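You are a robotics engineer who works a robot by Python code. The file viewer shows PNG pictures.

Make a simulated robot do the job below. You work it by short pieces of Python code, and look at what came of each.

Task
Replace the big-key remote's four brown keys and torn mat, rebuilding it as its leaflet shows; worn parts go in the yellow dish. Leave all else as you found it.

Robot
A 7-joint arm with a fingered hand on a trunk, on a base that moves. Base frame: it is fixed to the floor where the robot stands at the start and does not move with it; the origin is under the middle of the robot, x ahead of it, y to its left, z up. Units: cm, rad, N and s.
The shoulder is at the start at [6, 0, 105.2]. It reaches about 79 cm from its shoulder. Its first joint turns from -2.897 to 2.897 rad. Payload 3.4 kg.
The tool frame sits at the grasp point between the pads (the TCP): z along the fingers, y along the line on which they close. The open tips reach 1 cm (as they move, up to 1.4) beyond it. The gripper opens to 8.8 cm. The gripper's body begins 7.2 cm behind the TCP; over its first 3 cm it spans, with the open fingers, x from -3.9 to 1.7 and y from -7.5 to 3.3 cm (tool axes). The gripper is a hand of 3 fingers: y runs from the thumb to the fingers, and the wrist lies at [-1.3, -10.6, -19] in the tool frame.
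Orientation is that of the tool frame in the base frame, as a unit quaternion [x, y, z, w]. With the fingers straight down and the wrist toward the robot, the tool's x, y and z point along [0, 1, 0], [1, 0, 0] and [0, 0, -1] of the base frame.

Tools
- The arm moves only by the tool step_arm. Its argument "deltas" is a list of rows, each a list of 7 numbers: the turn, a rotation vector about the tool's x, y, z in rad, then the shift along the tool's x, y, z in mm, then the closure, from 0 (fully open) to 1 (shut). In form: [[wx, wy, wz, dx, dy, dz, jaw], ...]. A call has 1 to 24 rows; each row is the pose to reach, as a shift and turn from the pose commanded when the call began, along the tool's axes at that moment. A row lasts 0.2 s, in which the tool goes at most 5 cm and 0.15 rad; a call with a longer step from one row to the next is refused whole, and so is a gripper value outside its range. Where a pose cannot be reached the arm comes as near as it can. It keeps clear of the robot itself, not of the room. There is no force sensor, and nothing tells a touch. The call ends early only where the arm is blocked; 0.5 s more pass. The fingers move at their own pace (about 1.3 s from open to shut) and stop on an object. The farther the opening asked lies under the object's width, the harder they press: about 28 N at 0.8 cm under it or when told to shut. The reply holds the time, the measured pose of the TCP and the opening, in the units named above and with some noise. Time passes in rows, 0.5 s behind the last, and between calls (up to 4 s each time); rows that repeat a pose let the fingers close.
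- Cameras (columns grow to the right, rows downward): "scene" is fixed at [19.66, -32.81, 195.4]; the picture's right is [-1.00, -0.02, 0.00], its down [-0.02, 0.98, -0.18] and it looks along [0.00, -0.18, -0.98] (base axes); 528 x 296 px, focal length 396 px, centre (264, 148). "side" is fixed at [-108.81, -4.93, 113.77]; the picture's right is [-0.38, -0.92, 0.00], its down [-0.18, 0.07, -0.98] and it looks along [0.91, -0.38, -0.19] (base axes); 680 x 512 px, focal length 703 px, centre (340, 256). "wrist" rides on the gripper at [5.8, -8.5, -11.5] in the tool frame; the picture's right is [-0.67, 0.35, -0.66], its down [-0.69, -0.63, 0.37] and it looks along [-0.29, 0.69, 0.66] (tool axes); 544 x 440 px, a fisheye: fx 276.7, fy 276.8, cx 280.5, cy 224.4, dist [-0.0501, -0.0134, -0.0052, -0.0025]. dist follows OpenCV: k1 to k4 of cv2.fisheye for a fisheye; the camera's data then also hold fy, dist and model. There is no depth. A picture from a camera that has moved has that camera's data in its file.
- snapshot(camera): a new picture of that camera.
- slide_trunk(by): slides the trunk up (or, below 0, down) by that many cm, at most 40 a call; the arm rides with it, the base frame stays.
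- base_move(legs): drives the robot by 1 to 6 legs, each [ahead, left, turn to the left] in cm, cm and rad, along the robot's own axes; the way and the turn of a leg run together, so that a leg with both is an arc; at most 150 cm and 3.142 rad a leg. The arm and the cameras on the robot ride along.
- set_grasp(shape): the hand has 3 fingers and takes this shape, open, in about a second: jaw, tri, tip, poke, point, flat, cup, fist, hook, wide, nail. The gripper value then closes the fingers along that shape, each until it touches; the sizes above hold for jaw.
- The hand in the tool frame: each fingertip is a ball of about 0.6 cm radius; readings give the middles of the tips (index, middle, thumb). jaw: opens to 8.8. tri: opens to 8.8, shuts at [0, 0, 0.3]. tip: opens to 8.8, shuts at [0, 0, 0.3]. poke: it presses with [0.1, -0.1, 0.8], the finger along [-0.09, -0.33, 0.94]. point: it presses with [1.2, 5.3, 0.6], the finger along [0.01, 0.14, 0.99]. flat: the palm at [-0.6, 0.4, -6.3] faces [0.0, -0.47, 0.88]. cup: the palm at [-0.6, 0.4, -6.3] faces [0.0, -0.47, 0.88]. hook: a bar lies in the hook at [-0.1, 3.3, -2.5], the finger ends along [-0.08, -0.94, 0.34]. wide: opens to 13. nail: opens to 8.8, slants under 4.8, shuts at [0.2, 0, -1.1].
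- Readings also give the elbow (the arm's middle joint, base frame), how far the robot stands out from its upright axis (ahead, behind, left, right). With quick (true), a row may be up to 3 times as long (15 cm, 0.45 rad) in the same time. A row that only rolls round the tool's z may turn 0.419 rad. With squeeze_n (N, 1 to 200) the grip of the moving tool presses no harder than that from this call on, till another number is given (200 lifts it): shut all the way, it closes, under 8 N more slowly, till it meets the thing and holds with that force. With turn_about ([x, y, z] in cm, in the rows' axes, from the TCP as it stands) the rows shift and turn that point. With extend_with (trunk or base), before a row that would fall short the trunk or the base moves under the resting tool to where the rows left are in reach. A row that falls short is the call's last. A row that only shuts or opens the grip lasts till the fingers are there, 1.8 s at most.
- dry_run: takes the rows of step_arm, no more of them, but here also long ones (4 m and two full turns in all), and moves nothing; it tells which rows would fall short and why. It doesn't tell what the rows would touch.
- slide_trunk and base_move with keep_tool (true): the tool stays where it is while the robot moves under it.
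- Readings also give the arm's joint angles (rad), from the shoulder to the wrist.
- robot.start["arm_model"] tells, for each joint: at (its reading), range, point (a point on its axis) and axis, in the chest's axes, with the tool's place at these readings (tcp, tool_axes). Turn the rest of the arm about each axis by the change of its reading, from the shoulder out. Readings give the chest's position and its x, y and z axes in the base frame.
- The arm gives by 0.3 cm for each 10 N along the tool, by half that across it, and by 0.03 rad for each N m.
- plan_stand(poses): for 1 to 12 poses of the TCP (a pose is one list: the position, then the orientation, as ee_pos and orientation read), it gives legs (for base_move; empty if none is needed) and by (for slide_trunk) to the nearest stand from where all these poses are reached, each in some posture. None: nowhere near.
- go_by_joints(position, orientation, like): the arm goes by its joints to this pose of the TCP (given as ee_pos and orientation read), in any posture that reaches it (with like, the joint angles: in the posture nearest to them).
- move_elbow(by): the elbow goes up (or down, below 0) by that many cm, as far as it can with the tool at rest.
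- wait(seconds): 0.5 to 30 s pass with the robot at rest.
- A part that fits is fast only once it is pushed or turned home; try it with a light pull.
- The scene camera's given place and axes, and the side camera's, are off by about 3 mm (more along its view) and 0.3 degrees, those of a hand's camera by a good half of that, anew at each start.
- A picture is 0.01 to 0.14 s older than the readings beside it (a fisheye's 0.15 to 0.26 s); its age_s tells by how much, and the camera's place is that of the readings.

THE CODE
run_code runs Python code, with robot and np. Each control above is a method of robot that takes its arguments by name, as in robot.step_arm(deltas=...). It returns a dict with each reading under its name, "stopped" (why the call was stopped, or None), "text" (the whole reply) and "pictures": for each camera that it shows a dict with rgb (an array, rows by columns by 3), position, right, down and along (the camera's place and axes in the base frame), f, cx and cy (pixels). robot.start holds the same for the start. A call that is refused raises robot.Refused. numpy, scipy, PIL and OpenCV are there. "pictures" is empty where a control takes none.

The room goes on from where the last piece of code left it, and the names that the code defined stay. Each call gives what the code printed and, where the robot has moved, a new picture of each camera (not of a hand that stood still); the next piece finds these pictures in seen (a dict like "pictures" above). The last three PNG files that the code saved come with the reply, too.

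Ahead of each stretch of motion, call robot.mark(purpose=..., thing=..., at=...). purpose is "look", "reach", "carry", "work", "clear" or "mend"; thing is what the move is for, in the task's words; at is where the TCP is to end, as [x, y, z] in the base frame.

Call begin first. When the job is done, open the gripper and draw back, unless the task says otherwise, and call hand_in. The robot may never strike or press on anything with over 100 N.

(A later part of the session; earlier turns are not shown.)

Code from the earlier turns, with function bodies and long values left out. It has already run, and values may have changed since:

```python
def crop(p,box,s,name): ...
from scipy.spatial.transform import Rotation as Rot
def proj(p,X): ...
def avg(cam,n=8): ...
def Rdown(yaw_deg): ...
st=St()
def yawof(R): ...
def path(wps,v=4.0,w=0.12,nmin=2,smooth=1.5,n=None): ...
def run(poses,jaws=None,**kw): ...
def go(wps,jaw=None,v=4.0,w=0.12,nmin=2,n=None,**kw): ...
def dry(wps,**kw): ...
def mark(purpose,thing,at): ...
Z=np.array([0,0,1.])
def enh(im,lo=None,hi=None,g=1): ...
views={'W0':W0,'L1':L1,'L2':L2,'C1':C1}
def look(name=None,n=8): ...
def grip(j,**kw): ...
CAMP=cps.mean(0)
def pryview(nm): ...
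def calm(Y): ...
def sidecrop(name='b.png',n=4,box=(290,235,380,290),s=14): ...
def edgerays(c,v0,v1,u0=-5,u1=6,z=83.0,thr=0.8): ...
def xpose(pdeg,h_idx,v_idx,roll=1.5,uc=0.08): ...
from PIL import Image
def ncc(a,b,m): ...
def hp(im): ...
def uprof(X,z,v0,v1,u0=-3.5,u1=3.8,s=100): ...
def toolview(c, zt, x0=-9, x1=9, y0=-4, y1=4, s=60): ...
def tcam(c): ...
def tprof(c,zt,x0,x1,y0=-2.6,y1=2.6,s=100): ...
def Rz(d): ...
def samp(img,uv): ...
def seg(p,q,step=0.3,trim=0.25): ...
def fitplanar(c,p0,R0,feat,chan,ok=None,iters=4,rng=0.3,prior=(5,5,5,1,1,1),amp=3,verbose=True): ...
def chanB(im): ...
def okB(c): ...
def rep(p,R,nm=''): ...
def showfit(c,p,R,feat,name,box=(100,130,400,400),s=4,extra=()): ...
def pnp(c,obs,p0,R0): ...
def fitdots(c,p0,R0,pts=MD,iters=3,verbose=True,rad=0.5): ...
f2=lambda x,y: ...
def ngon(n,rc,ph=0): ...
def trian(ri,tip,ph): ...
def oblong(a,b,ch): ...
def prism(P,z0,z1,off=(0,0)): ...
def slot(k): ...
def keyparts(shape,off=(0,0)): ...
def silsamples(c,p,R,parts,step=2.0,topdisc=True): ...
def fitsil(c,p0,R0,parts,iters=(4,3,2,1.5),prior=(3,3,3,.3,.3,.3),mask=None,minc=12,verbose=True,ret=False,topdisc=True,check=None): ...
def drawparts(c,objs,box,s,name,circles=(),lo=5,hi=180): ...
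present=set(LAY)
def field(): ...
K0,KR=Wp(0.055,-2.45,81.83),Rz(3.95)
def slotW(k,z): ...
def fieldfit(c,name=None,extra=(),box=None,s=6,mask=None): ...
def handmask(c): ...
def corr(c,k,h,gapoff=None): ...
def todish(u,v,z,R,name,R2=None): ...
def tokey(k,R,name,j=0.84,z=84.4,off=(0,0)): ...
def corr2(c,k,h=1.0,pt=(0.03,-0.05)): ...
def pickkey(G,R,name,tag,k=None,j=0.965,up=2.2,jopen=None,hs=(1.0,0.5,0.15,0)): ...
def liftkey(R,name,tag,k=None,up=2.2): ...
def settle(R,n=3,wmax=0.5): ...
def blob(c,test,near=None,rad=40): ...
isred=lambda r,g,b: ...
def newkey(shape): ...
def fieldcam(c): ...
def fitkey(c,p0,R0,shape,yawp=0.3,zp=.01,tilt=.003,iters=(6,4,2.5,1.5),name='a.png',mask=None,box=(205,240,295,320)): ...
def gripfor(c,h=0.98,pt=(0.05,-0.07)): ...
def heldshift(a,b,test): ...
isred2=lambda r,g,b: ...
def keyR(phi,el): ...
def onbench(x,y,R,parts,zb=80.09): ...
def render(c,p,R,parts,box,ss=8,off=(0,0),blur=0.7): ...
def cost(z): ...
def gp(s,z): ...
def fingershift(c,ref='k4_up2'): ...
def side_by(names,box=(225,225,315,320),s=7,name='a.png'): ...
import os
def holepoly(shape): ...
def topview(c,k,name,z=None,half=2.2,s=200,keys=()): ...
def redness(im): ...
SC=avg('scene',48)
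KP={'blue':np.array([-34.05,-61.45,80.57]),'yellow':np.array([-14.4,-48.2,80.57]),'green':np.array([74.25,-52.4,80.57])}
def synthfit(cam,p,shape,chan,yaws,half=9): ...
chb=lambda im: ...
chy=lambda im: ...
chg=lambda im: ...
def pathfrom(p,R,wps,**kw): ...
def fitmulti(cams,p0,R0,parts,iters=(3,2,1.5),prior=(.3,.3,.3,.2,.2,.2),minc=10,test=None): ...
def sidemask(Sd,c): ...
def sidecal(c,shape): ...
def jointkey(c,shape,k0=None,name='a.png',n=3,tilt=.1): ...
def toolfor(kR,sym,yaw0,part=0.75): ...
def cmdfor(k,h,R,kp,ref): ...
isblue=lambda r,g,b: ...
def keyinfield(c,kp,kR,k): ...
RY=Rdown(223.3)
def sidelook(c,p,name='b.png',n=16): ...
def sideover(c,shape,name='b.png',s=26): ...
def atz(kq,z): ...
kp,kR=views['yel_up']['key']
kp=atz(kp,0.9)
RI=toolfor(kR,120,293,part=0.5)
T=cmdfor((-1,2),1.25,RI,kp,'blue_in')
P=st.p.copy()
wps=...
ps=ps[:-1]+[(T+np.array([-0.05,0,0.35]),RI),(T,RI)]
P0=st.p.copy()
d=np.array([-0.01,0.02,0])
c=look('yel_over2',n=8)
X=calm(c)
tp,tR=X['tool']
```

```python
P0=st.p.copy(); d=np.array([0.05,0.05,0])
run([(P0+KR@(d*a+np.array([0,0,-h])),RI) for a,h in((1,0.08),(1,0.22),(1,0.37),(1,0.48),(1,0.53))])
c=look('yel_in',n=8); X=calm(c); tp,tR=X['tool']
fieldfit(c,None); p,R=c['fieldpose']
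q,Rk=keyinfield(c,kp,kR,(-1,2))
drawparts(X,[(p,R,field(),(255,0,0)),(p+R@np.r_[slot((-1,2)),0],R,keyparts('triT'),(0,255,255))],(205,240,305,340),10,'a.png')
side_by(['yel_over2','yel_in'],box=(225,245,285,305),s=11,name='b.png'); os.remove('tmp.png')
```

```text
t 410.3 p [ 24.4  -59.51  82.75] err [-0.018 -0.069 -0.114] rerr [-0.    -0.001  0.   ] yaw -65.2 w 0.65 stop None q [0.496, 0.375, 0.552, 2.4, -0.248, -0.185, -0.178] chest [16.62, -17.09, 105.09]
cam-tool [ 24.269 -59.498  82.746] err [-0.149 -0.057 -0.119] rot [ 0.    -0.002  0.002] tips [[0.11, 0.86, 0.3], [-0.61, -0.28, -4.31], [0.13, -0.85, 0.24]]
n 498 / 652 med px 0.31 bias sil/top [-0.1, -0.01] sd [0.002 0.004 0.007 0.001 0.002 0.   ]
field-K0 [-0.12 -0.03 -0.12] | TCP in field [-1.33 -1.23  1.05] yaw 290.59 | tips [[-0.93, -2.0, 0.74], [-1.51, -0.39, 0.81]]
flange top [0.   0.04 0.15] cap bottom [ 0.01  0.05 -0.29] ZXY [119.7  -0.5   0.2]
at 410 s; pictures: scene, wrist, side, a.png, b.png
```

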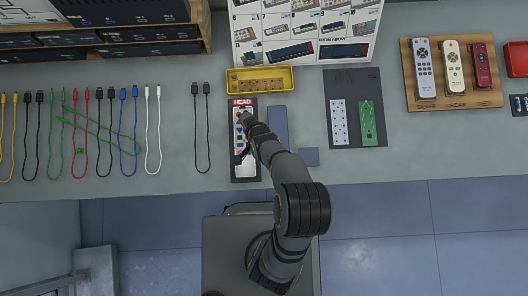

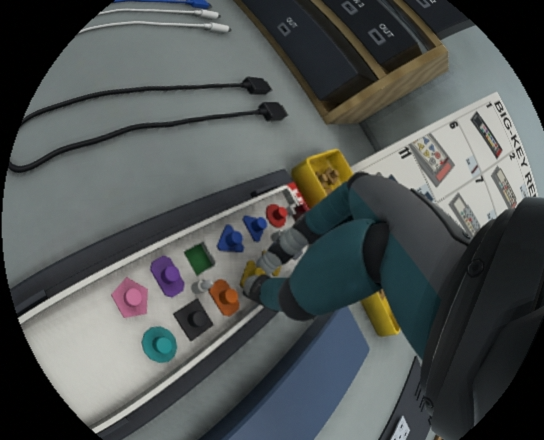

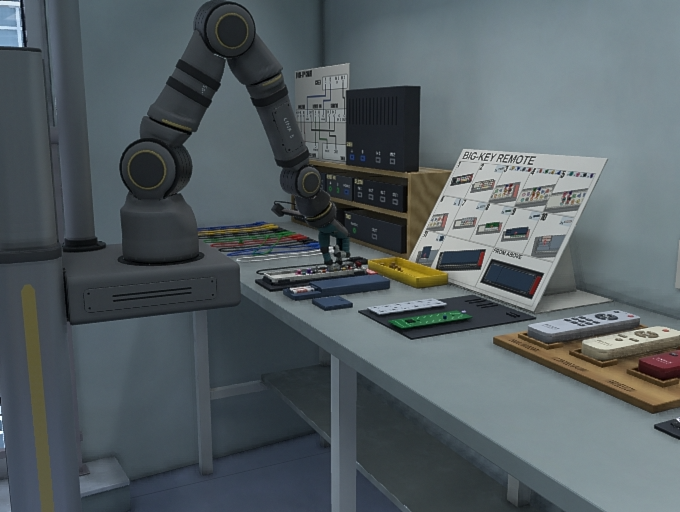

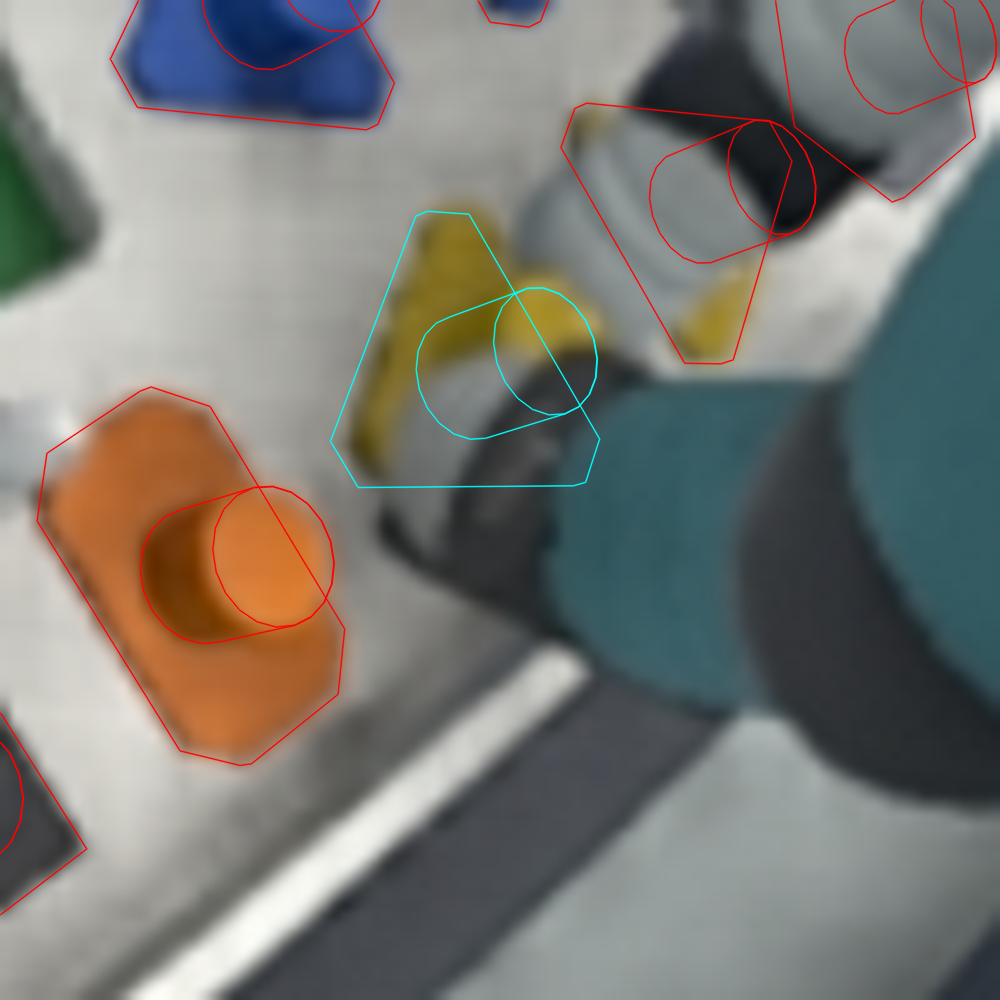

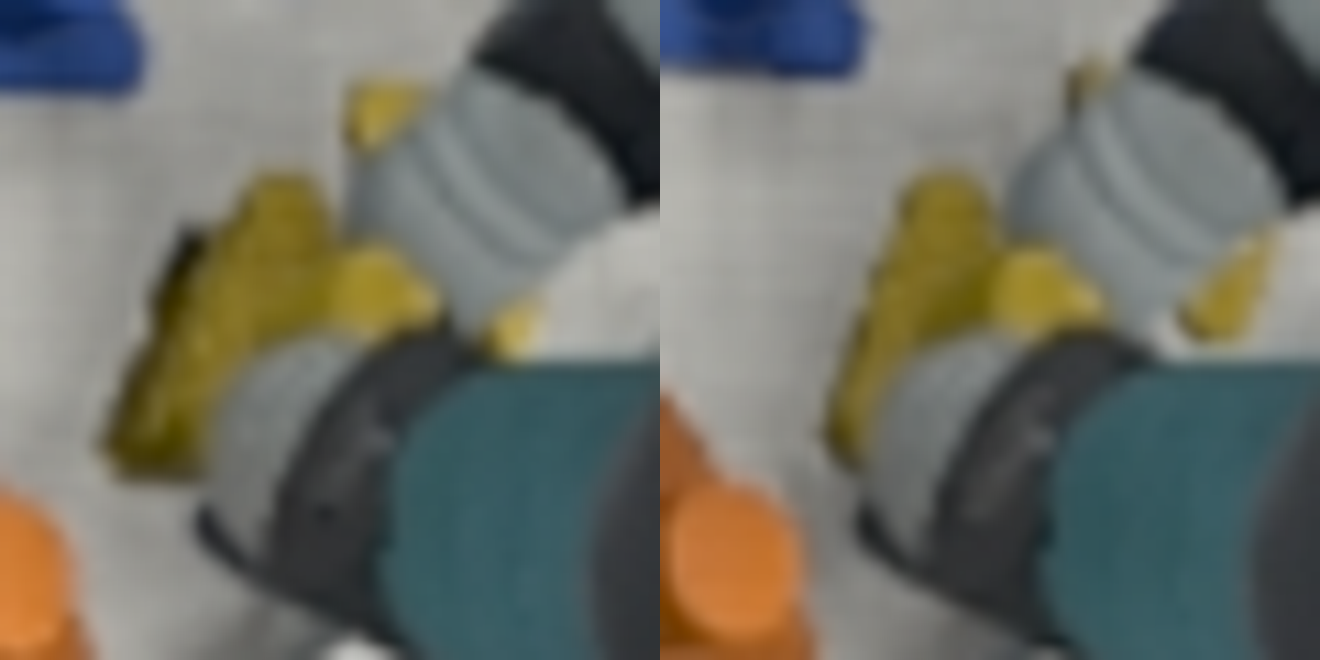

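```python
mark('clear','new yellow key',st.p+1.8*Z)
grip(0.85)
c=look('yel_open',n=8); X=calm(c)
fieldfit(c,None); p,R=c['fieldpose']
drawparts(X,[(p,R,field(),(255,0,0)),(p+R@np.r_[slot((-1,2)),0],R,keyparts('triT'),(0,255,255))],(205,240,305,340),10,'a.png')
RG=Rdown(336); PGk=np.array([73.6,-52.5,83.0]); P=st.p.copy()
wps=[(P+np.array([0,0,1.8]),RI),(P+np.array([1.6,0,3.9]),RI),(np.array([48,-57.5,87.3]),Rdown(314)),(PGk+np.array([-2.0,-0.4,2.0]),RG),(PGk,RG)]
r=dry(wps,v=3.8)
u,v=proj(SC,KP['green']).round().astype(int); crop(enh(SC['rgbf'],0,170,0.9),(u-40,v-45,u+40,v+35),11,'b.png')
```

```text
t 411.6 p [ 24.4  -59.51  82.76] err [-0.018 -0.069 -0.104] rerr [ 0.    -0.003  0.   ] yaw -65.2 w 1.36 stop None q [0.496, 0.375, 0.55, 2.4, -0.246, -0.185, -0.178] chest [16.62, -17.08, 105.09]
cam-tool [ 24.266 -59.501  82.749] err [-0.152 -0.059 -0.116] rot [ 0.    -0.002  0.002] tips [[0.08, 1.14, 0.33], [-0.75, -0.32, -4.09], [-0.01, -1.29, 0.21]]
n 499 / 654 med px 0.3 bias sil/top [-0.1, 0.0] sd [0.002 0.004 0.006 0.001 0.002 0.   ]
field-K0 [-0.13 -0.04 -0.  ] | TCP in field [-1.32 -1.22  0.94] yaw 290.56 | tips [[-0.85, -2.26, 0.6], [-1.79, -0.02, 0.74]]
17 every row is in reach
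fingertips at the last pose, as now bent (base frame): [[74.6, -53.0, 82.6], [73.0, -53.0, 86.9], [72.3, -52.0, 82.7]]
at 412 s; pictures: scene, wrist, side, a.png, b.png
```

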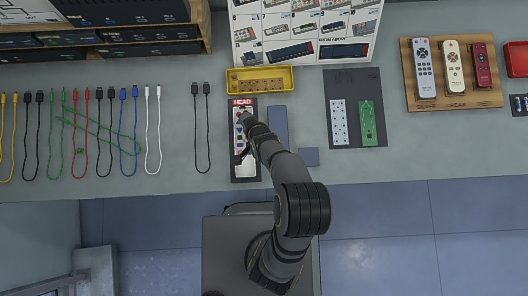

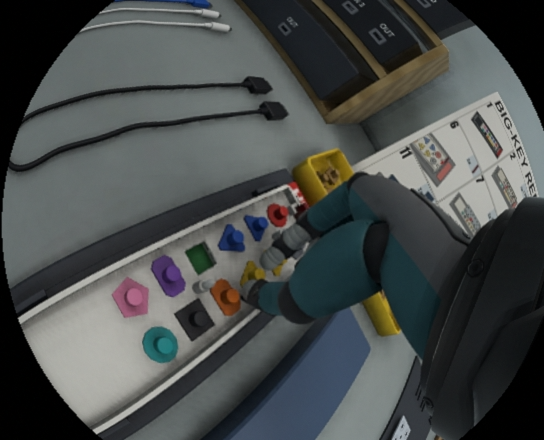

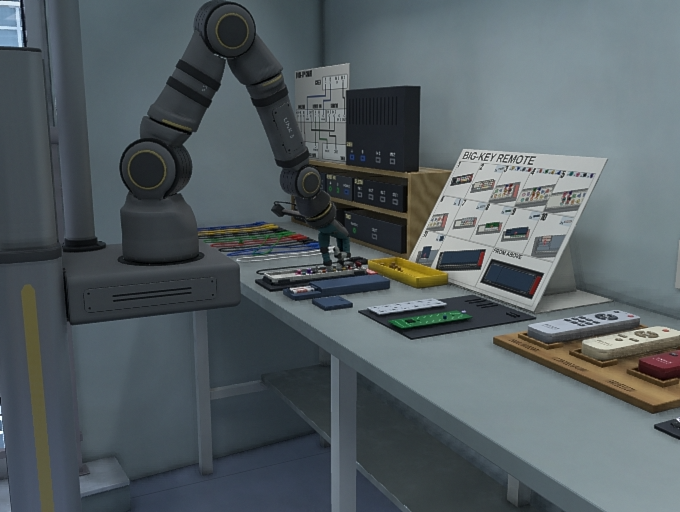

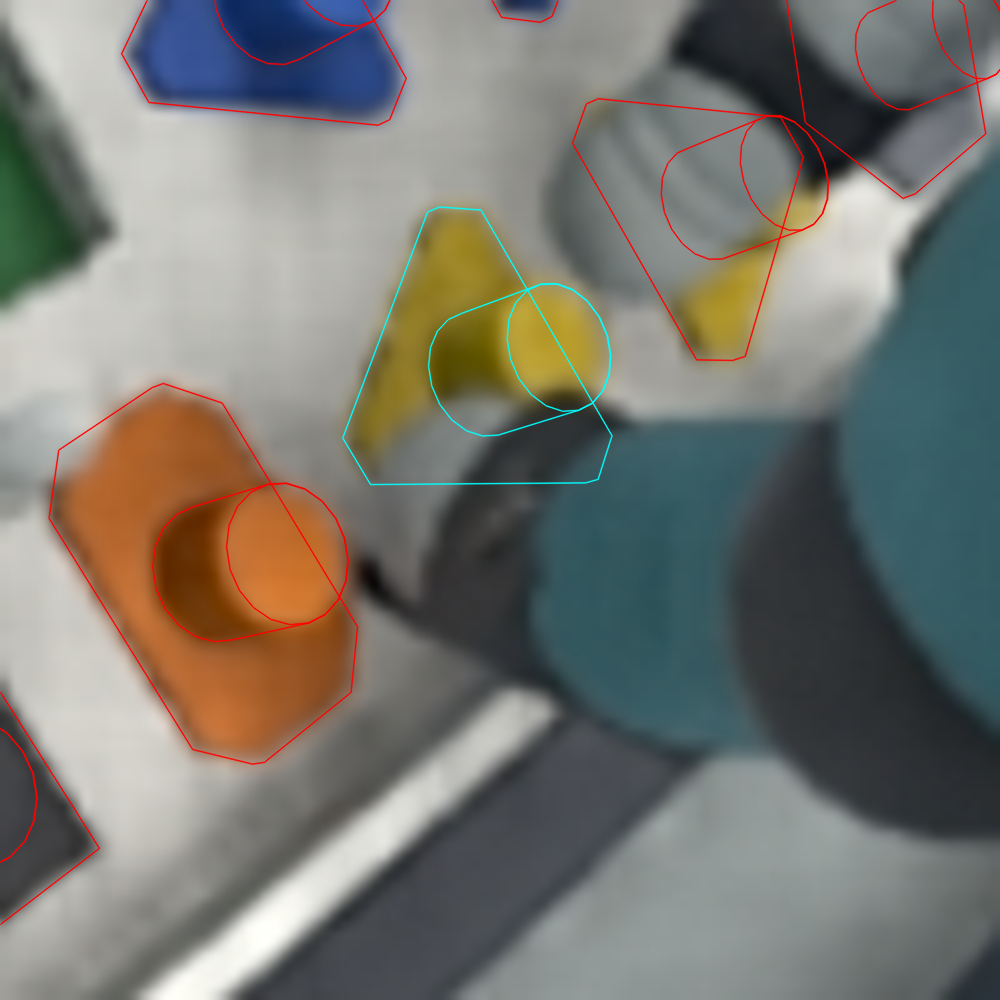

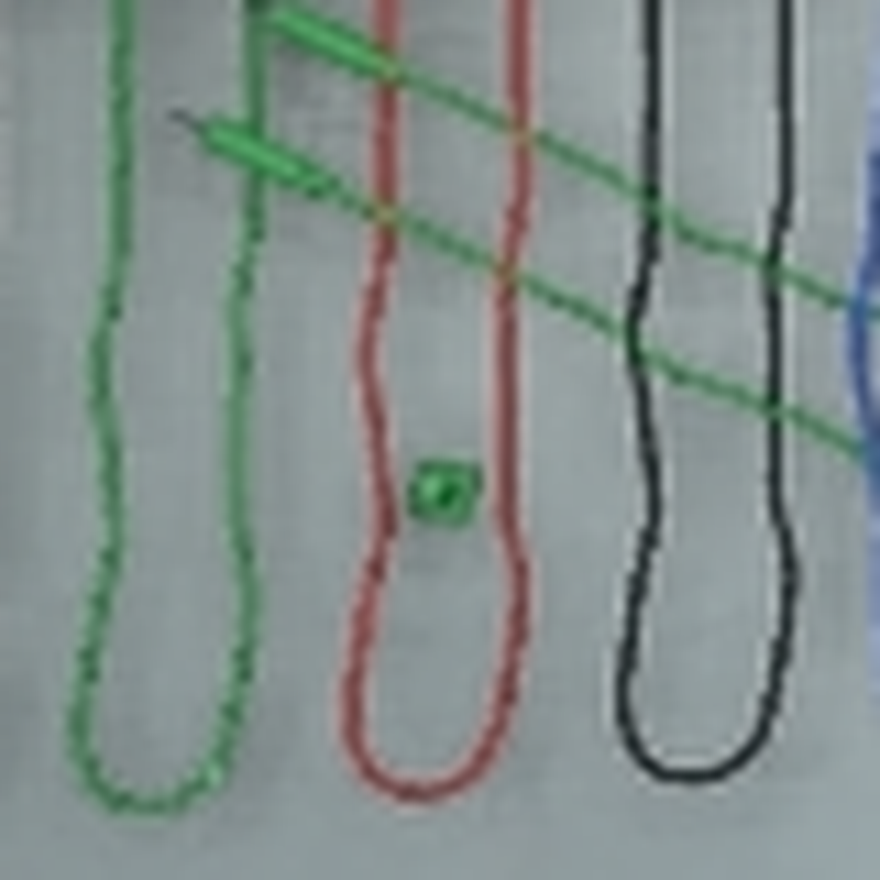

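```python
present.add((-1,2))
P=st.p.copy()
pre=[(P+h*Z,RI) for h in(0.35,0.95,1.8)]
ps=pathfrom(P+1.8*Z,RI,wps[1:],v=3.8)
mark('reach','new green key',[73.6,-52.5,81.5])
run(pre+ps,0.85)
c=look('grn_above',n=8)
X=calm(c); isgreen=lambda r,g,b:(g>1.35*r)&(g>1.25*b)&(g>35)
print(proj(X,[73.6,-52.5,80.57]))
p,R=fitkey(c,np.array([73.6,-52.5,80.57]),Rz(4),'sq',name='a.png',box=(195,245,285,325),yawp=0.15)
S=avg('scene',8); crop(S,(225,95,265,185),10,'b.png')
```

```text
t 416.3 p [ 73.7  -52.51  82.96] err [ 0.1  -0.01 -0.04] rerr [0.001 0.003 0.001] yaw -24.1 w 1.38 stop None q [-0.915, 1.103, 0.197, 0.986, -0.178, 0.422, -0.023] chest [16.61, -17.16, 105.13]
cam-tool [ 73.601 -52.579  82.793] err [ 0.001 -0.079 -0.207] rot [-0.001  0.005  0.001] tips [[0.08, 1.14, 0.33], [-0.86, -0.35, -3.93], [-0.01, -1.29, 0.21]]
[240.771 283.083]
n 9 / 41 med px 0.16 bias sil/top [-0.07, None] sd [0.011 0.023 0.01  0.003 0.003 0.022]
key [ 73.77 -52.51  80.57] yaw [-8.4 -0.  -0. ] in tool [0.07 0.09 2.31]
at 416 s; pictures: scene, wrist, side, a.png, b.png
```

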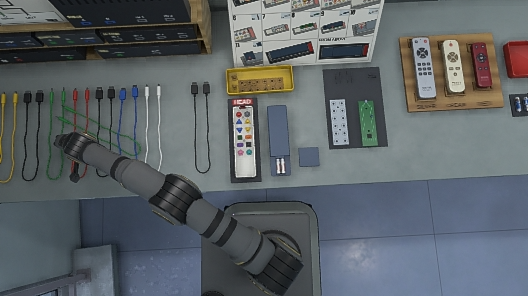

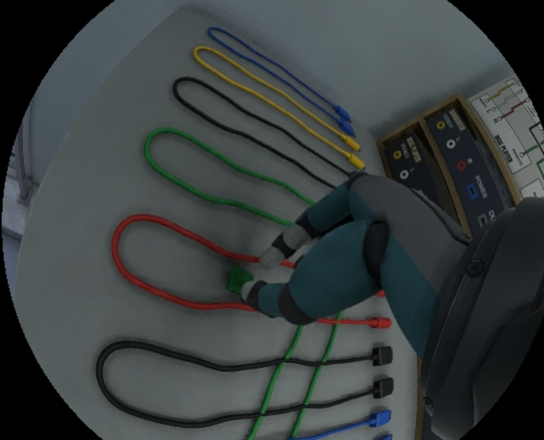

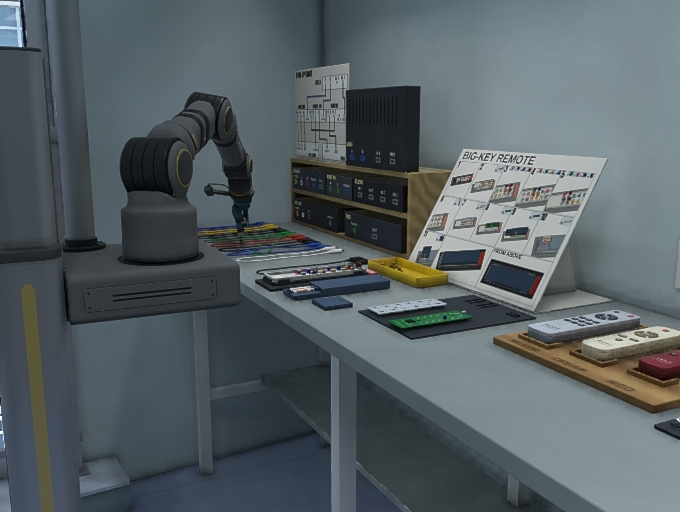

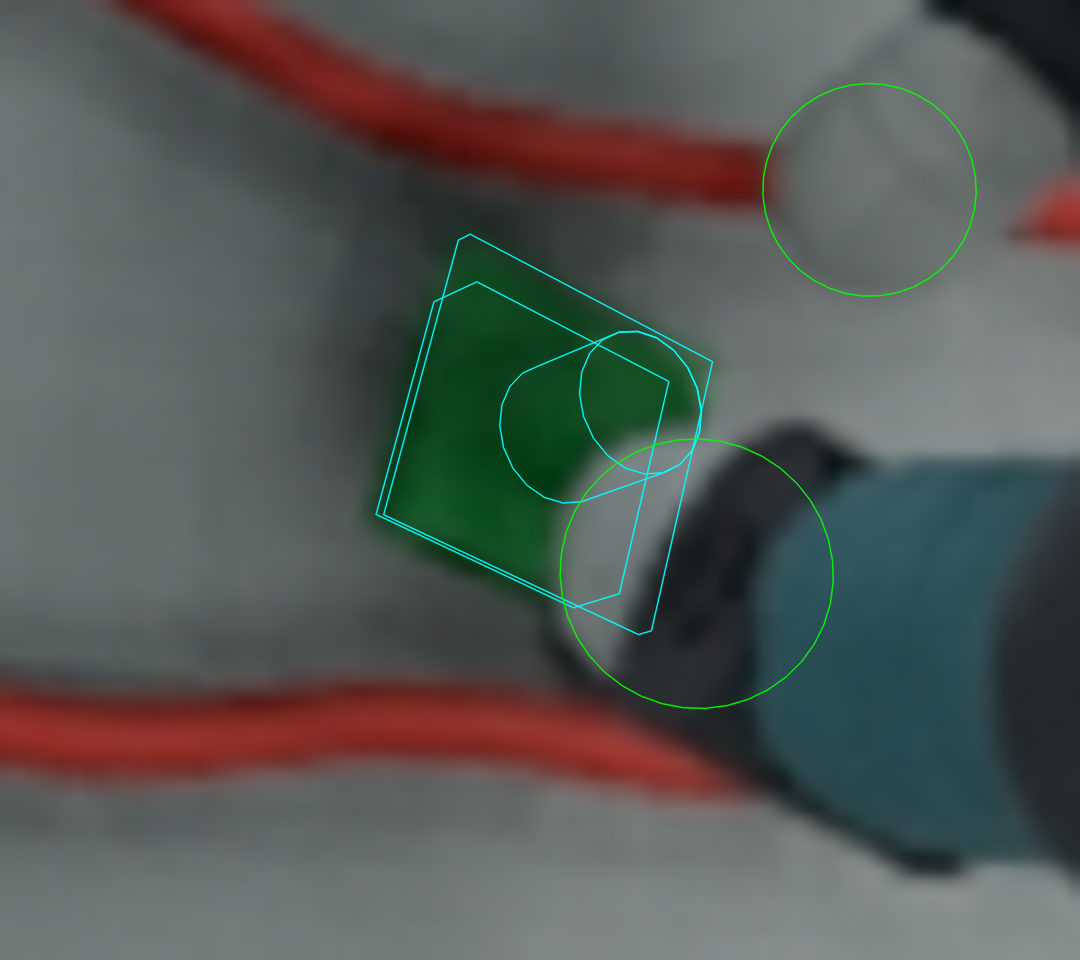

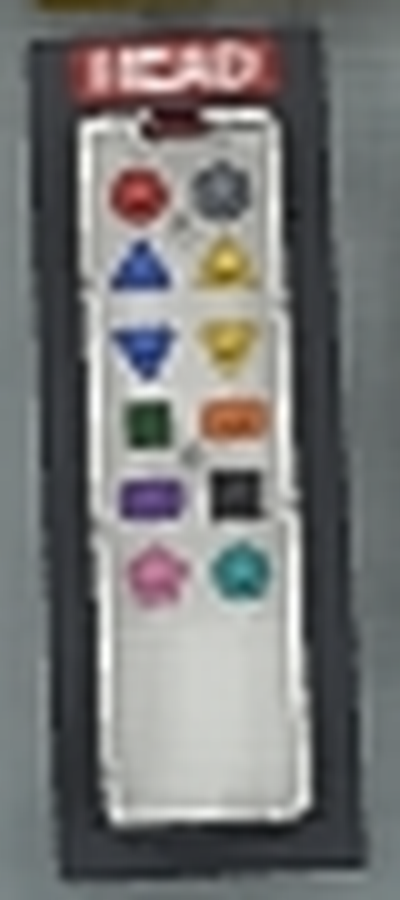

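```python
def chroma(c,k):
    im=c['rgbf']; o=[i for i in range(3) if i!=k]
    g=im[...,o].mean(-1)  # the other two channels: bright on bench and fingers, dark on the key
    q=(im[...,k]-g)/(im.mean(-1)+12)
    d=dict(c); d['rgbf']=np.clip(np.stack([200-150*q]*3,-1),0,255); d['rgb']=d['rgbf'].astype(np.uint8); return d
def fitkeyc(c,p0,R0,shape,k=1,**kw):
    d=chroma(c,k); X=calm(d); tp,tR=X['tool']; name=kw.pop('name','a.png')
    parts=newkey(shape)
    p,R=fitmulti([(X,handmask(c),1)],p0,R0,parts,iters=kw.get('iters',(4,2.5,1.5)),prior=(1,1,kw.get('zp',.01),kw.get('tilt',.003),kw.get('tilt',.003),kw.get('yawp',.2)))
    c['key']=((p-tp)@tR,tR.T@R); print('key',p.round(2),'yaw',Rot.from_matrix(R).as_euler('ZXY',degrees=True).round(1),'in tool',c['key'][0].round(2),'at .9',atz(c['key'][0],.9).round(2))
    X2=calm(c); X2=dict(X2); X2['rgb']=enh(c['rgbf'],0,130,0.7); X2['rgbf']=X2['rgb'].astype(float)
    if name: drawparts(X2,[(p,R,parts,(0,255,255))],(215,245,295,315),13,name,circles=[(tp+tR@c['tips'][0],0.53),(tp+tR@c['tips'][2],0.62)])
    return p,R
p,R=fitkeyc(c,p,R,'sq')
crop(chroma(c,1),(215,245,295,315),10,'b.png');
```

```text
n [22] med 0.09 sd [0.008 0.015 0.01  0.003 0.003 0.015]
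key [ 73.73 -52.44  80.57] yaw [-11.7   0.    0. ] in tool [0.11 0.03 2.31] at .9 [ 0.69 -0.83  0.9 ]
at 416 s; pictures: a.png, b.png
```

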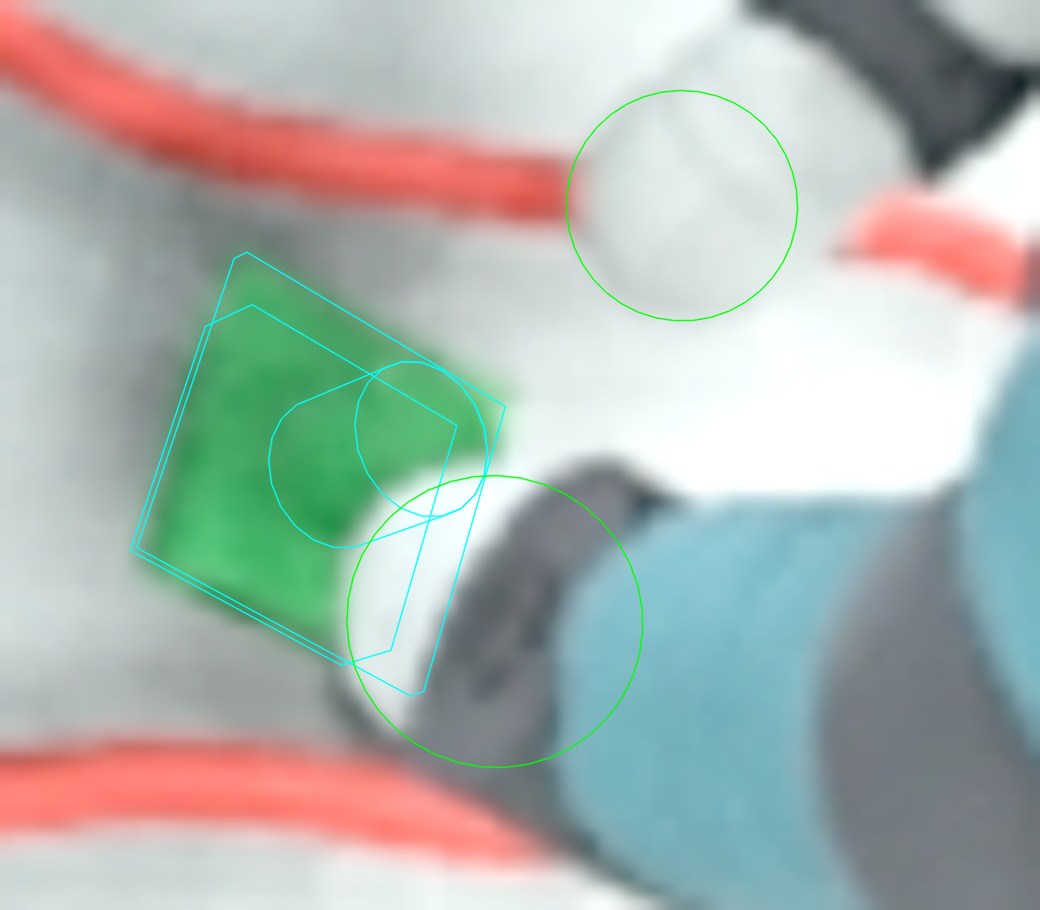

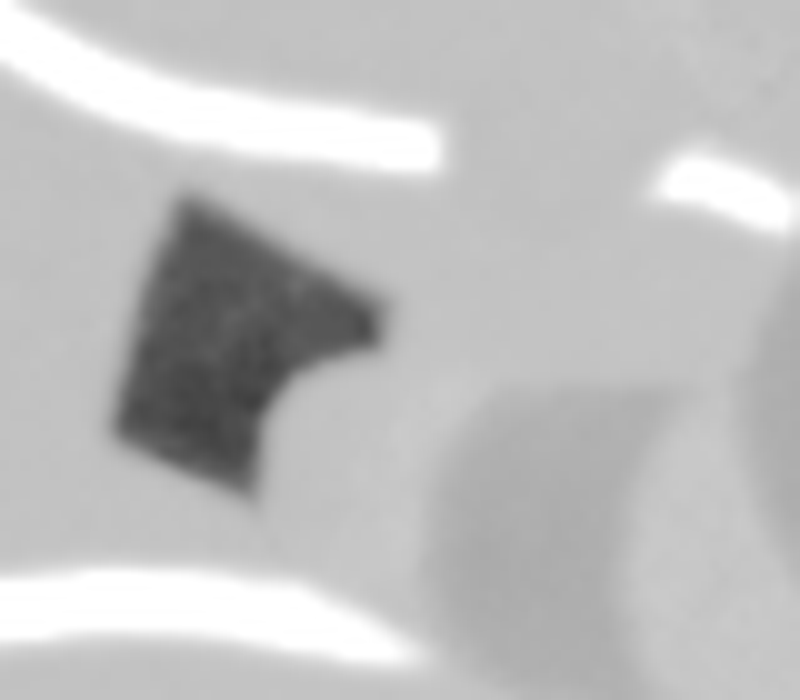

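```python
RG=Rdown(326)
X=calm(c); tp,tR=X['tool']
G=st.p+(p-tp)-RG@np.array([0.08,-0.03,0.95]); print(G)
mark('reach','new green key',G)
go([(G+0.75*Z,RG),(G,RG)],v=0.7,w=0.08)
c=look('grn_down',n=8)
p,R=fitkeyc(c,p,R,'sq',yawp=0.1)
```

```text
[ 73.663 -52.481  81.643]
t 418.0 p [ 73.52 -52.52  81.68] err [-0.143 -0.039  0.037] rerr [0.002 0.005 0.001] yaw -34.1 w 1.38 stop None q [-1.045, 1.107, 0.007, 1.005, -0.178, 0.393, 0.253] chest [16.62, -17.16, 105.13]
cam-tool [ 73.47  -52.68   81.605] err [-0.192 -0.199 -0.039] rot [0.001 0.004 0.   ] tips [[0.08, 1.14, 0.33], [-0.86, -0.35, -3.93], [-0.01, -1.29, 0.21]]
n [42] med 0.1 sd [0.008 0.008 0.01  0.003 0.003 0.009]
key [ 73.73 -52.55  80.57] yaw [-8.6 -0.  -0. ] in tool [0.17 0.17 1.07] at .9 [0.25 0.05 0.9 ]
at 418 s; pictures: scene, wrist, side, a.png
```

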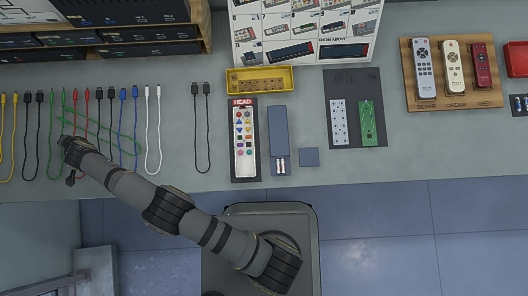

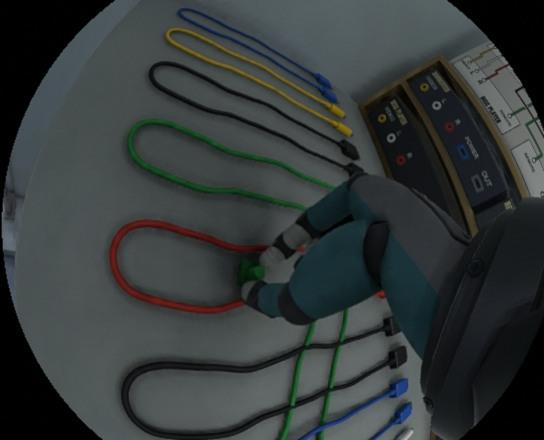

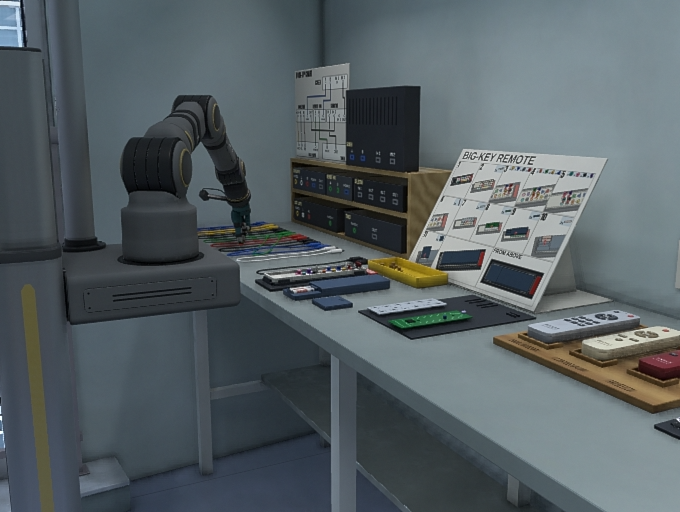

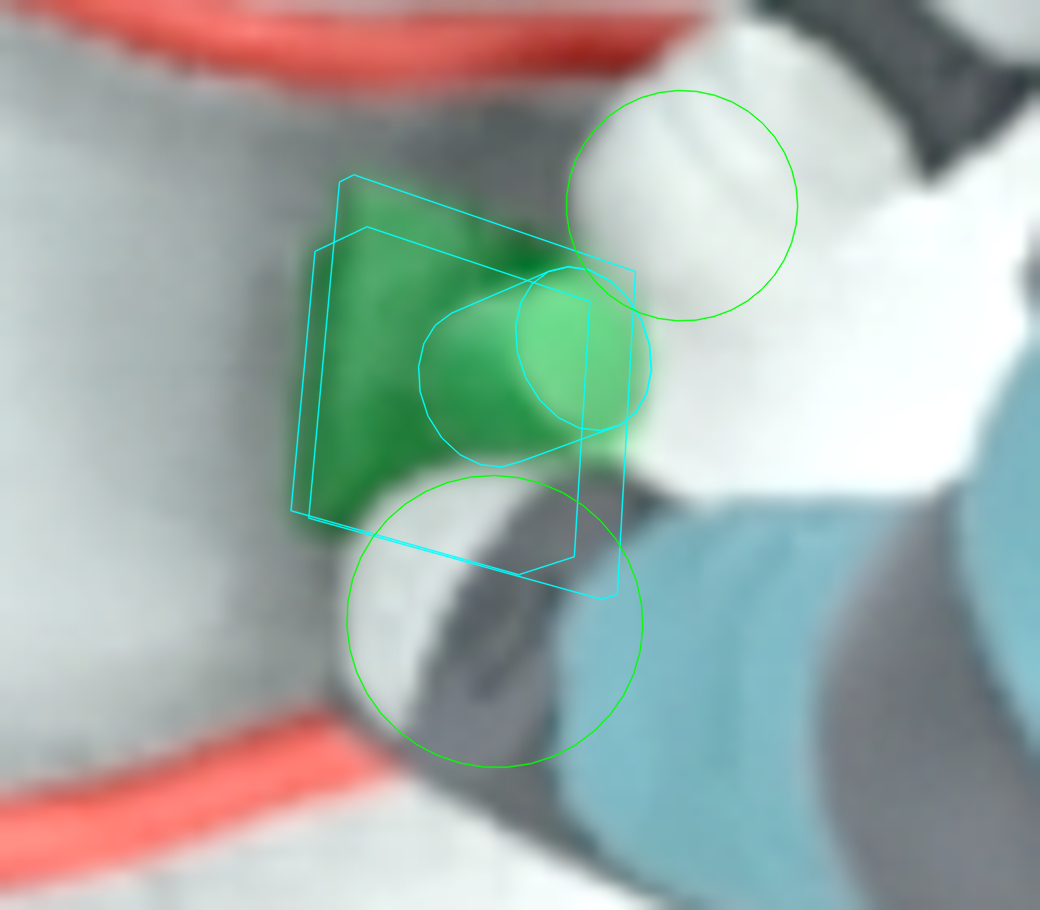

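```python
G=st.p+RG@np.array([0.07,0.18,0.14])
run([(G,RG),(G,RG)])
c=look('grn_down2',n=8)
p,R=fitkeyc(c,p,R,'sq',yawp=0.1)
Sd=avg('side',32); u,v=proj(Sd,p).round().astype(int); crop(enh(Sd['rgbf'],0,170,0.8),(u-14,v-18,u+14,v+8),30,'b.png');
```

```text
t 418.6 p [ 73.69 -52.61  81.57] err [-0.161 -0.087  0.067] rerr [0.002 0.005 0.001] yaw -34.1 w 1.38 stop None q [-1.047, 1.117, 0.007, 0.99, -0.178, 0.398, 0.253] chest [16.62, -17.16, 105.13]
cam-tool [ 73.547 -52.562  81.559] err [-0.304 -0.039  0.055] rot [ 0.001  0.004 -0.   ] tips [[0.08, 1.14, 0.33], [-0.86, -0.35, -3.93], [-0.01, -1.29, 0.21]]
n [34] med 0.28 sd [0.011 0.009 0.01  0.003 0.003 0.013]
key [ 73.97 -52.66  80.57] yaw [ 3.4 -0.   0. ] in tool [0.14 0.33 0.99] at .9 [0.18 0.27 0.9 ]
at 419 s; pictures: scene, wrist, side, a.png, b.png
```

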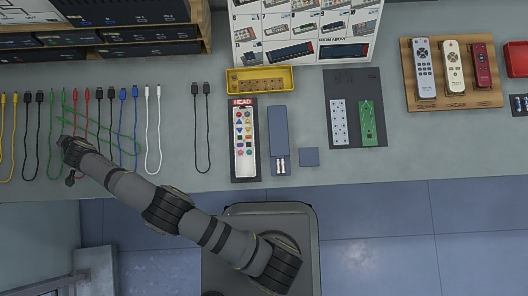

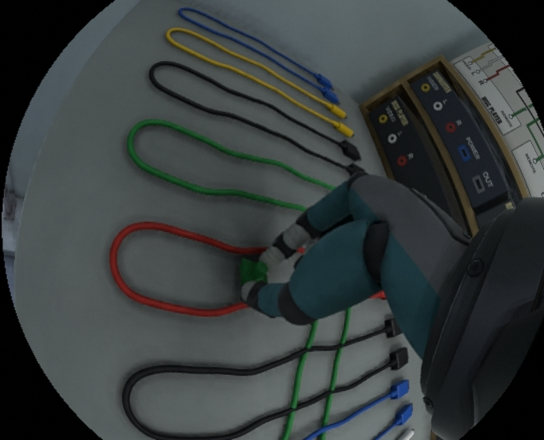

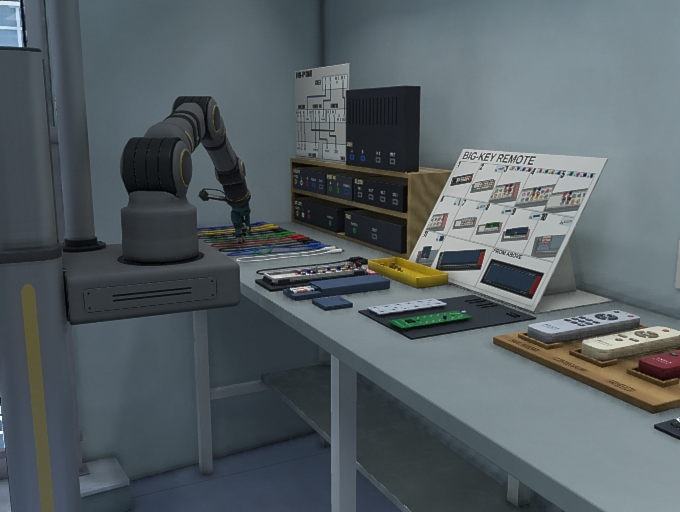

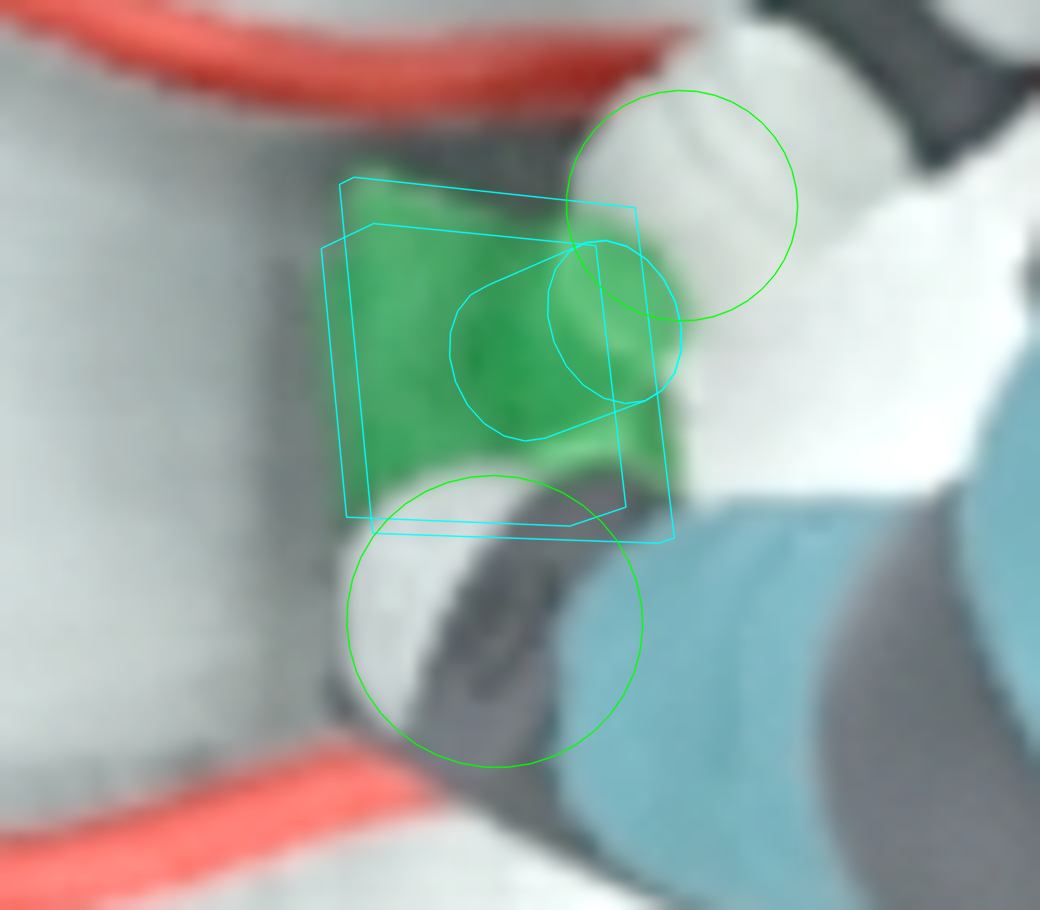

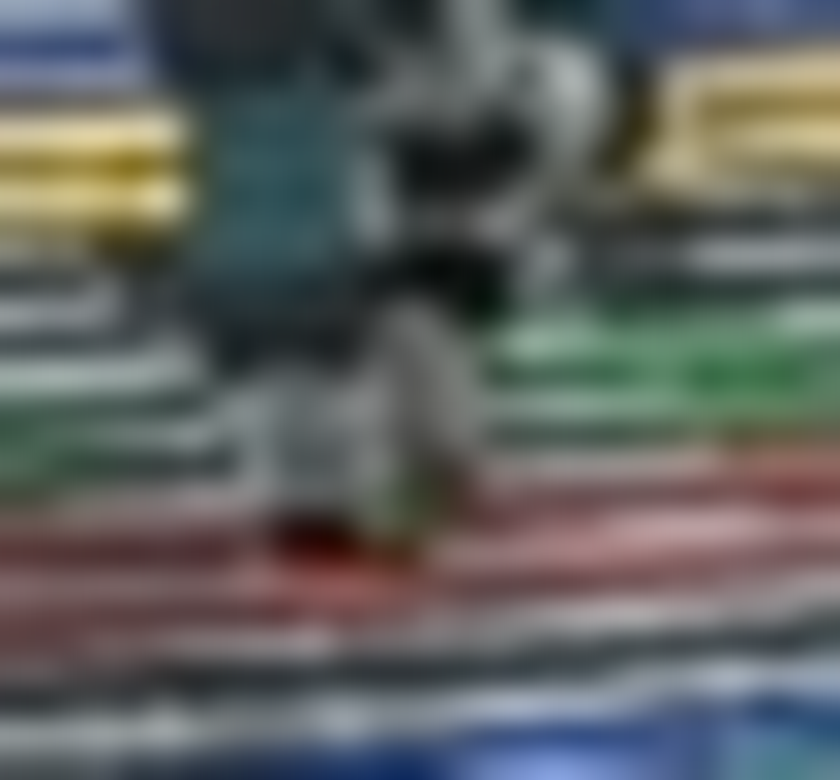

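```python
mark('mend','new green key',st.p+0.22*Z)
G=st.p+0.25*Z
run([(G,RG),(G,RG)])
c=look('grn_down3',n=8)
p,R=fitkeyc(c,p,R,'sq',yawp=0.2)
ims=[np.array(crop(enh(views[n]['rgbf'],0,130,0.7),(225,245,285,305),9,'tmp.png')) for n in('grn_down','grn_down2','grn_down3')]; Image.fromarray(np.hstack(ims)).save('b.png'); os.remove('tmp.png')
```

```text
t 419.4 p [ 73.76 -52.58  81.7 ] err [-0.091 -0.057 -0.053] rerr [0.002 0.005 0.001] yaw -34.1 w 1.38 stop None q [-1.047, 1.114, 0.007, 0.991, -0.178, 0.4, 0.253] chest [16.62, -17.16, 105.13]
cam-tool [ 73.603 -52.702  81.717] err [-0.247 -0.179 -0.036] rot [ 0.     0.002 -0.001] tips [[0.08, 1.14, 0.33], [-0.86, -0.35, -3.93], [-0.01, -1.29, 0.21]]
n [39] med 0.19 sd [0.009 0.008 0.01  0.003 0.003 0.011]
key [ 73.94 -52.68  80.57] yaw [-7.6 -0.   0. ] in tool [0.11 0.23 1.14] at .9 [0.22 0.07 0.9 ]
at 419 s; pictures: scene, wrist, side, a.png, b.png
```

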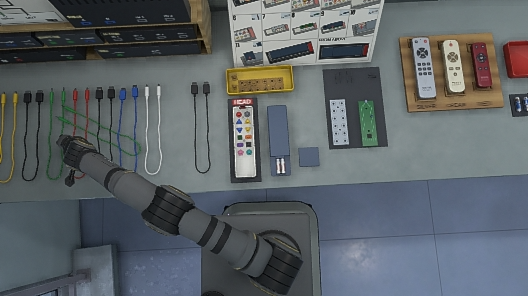

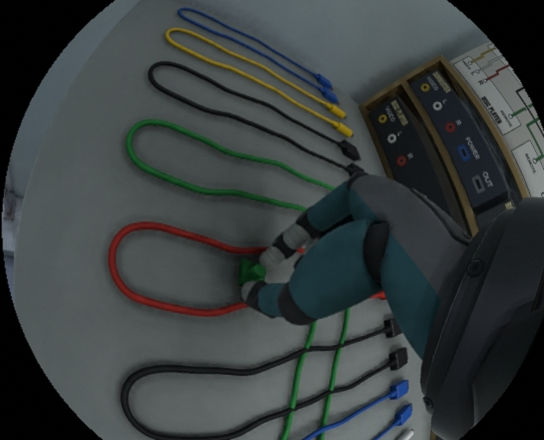

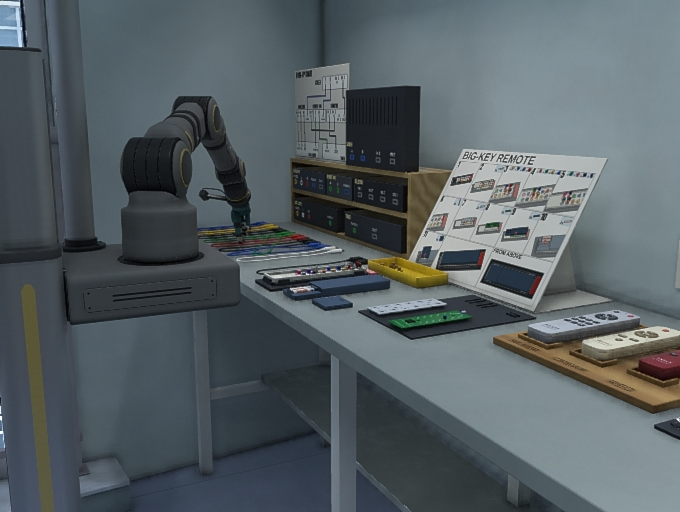

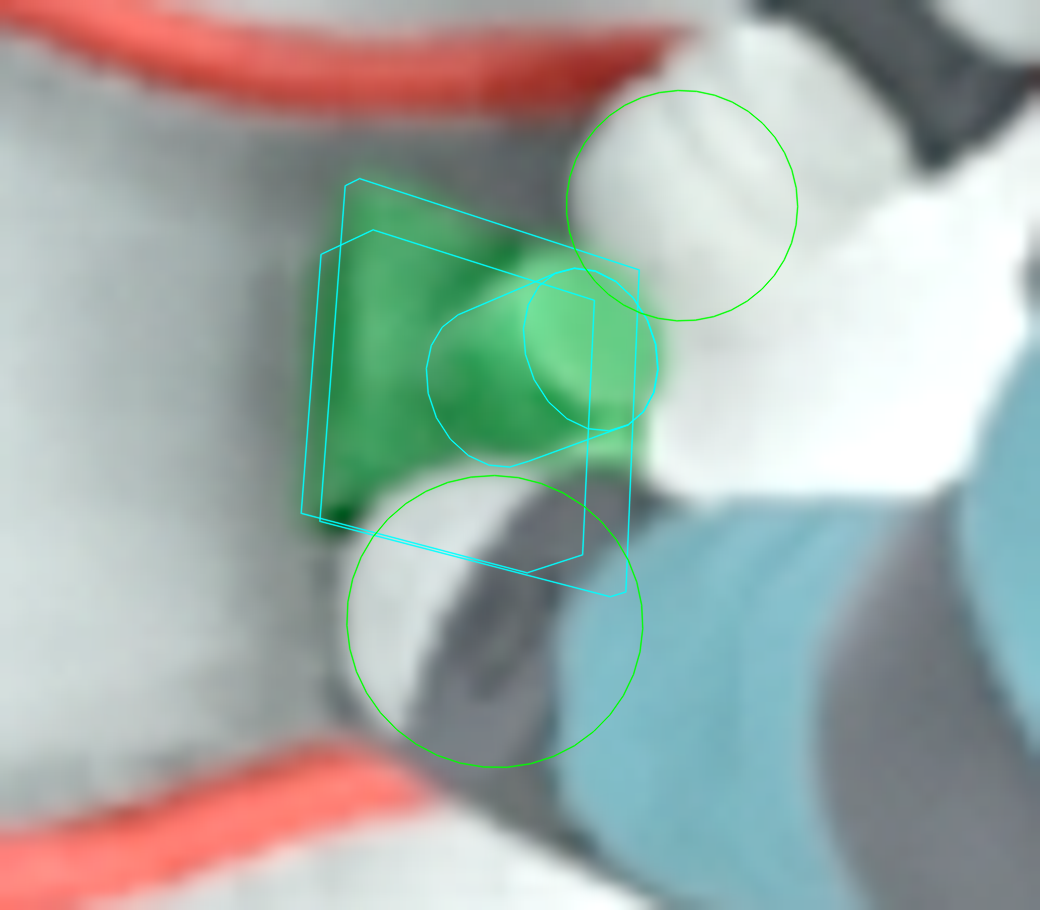

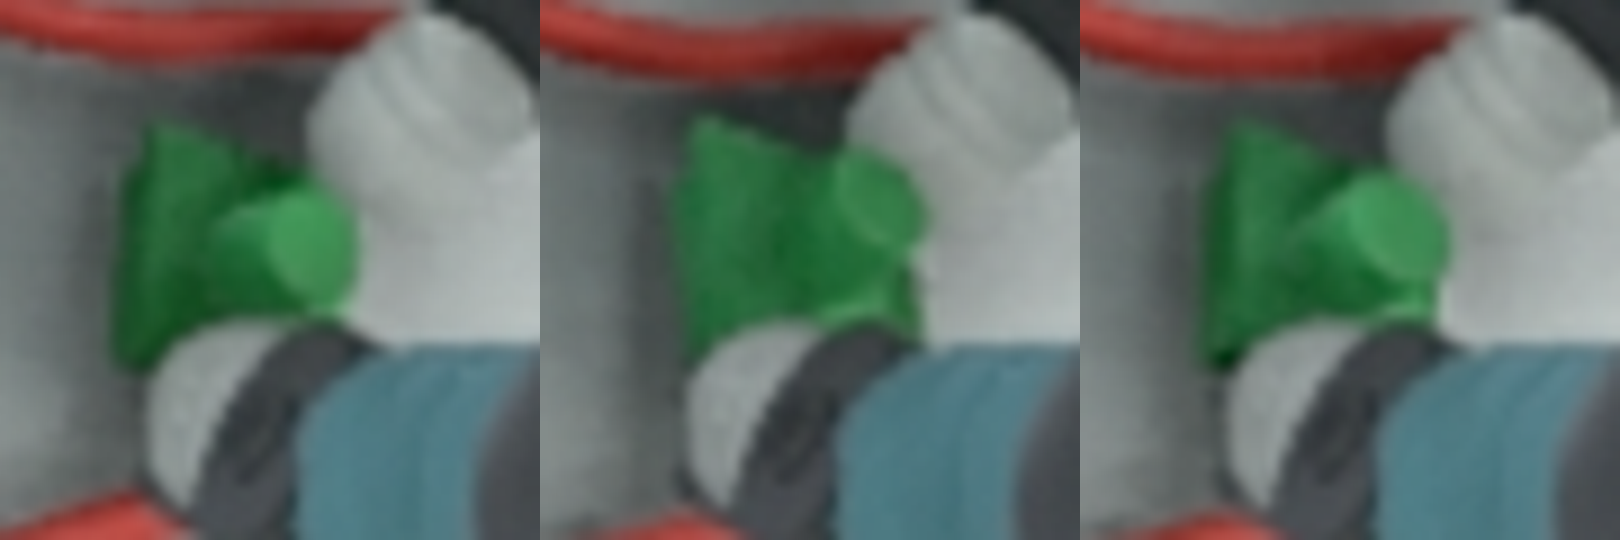

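```python
G=st.p+0.2*Z; G2=G+RG@np.array([0.10,0.08,0])
run([(G,RG),(G,RG),(G2,RG),(G2,RG)])
c=look('grn_down4',n=8)
p,R=fitkeyc(c,p,R,'sq',yawp=0.2)
ims=[np.array(crop(enh(views[n]['rgbf'],0,130,0.7),(225,245,285,305),9,'tmp.png')) for n in('grn_down','grn_down3','grn_down4')]; Image.fromarray(np.hstack(ims)).save('b.png'); os.remove('tmp.png')
```

```text
t 420.4 p [ 73.8  -52.47  81.96] err [-0.173  0.015  0.007] rerr [0.002 0.005 0.001] yaw -34.1 w 1.38 stop None q [-1.049, 1.114, 0.007, 0.979, -0.178, 0.41, 0.253] chest [16.62, -17.15, 105.13]
cam-tool [ 73.683 -52.542  81.922] err [-0.29  -0.057 -0.031] rot [0.003 0.004 0.   ] tips [[0.08, 1.14, 0.33], [-0.86, -0.35, -3.93], [-0.01, -1.29, 0.21]]
n [24] med 0.12 sd [0.006 0.015 0.01  0.003 0.003 0.012]
key [ 73.7  -52.35  80.57] yaw [-13.3  -0.    0. ] in tool [ 0.11 -0.12  1.37] at .9 [ 0.31 -0.42  0.9 ]
at 420 s; pictures: scene, wrist, side, a.png, b.png
```

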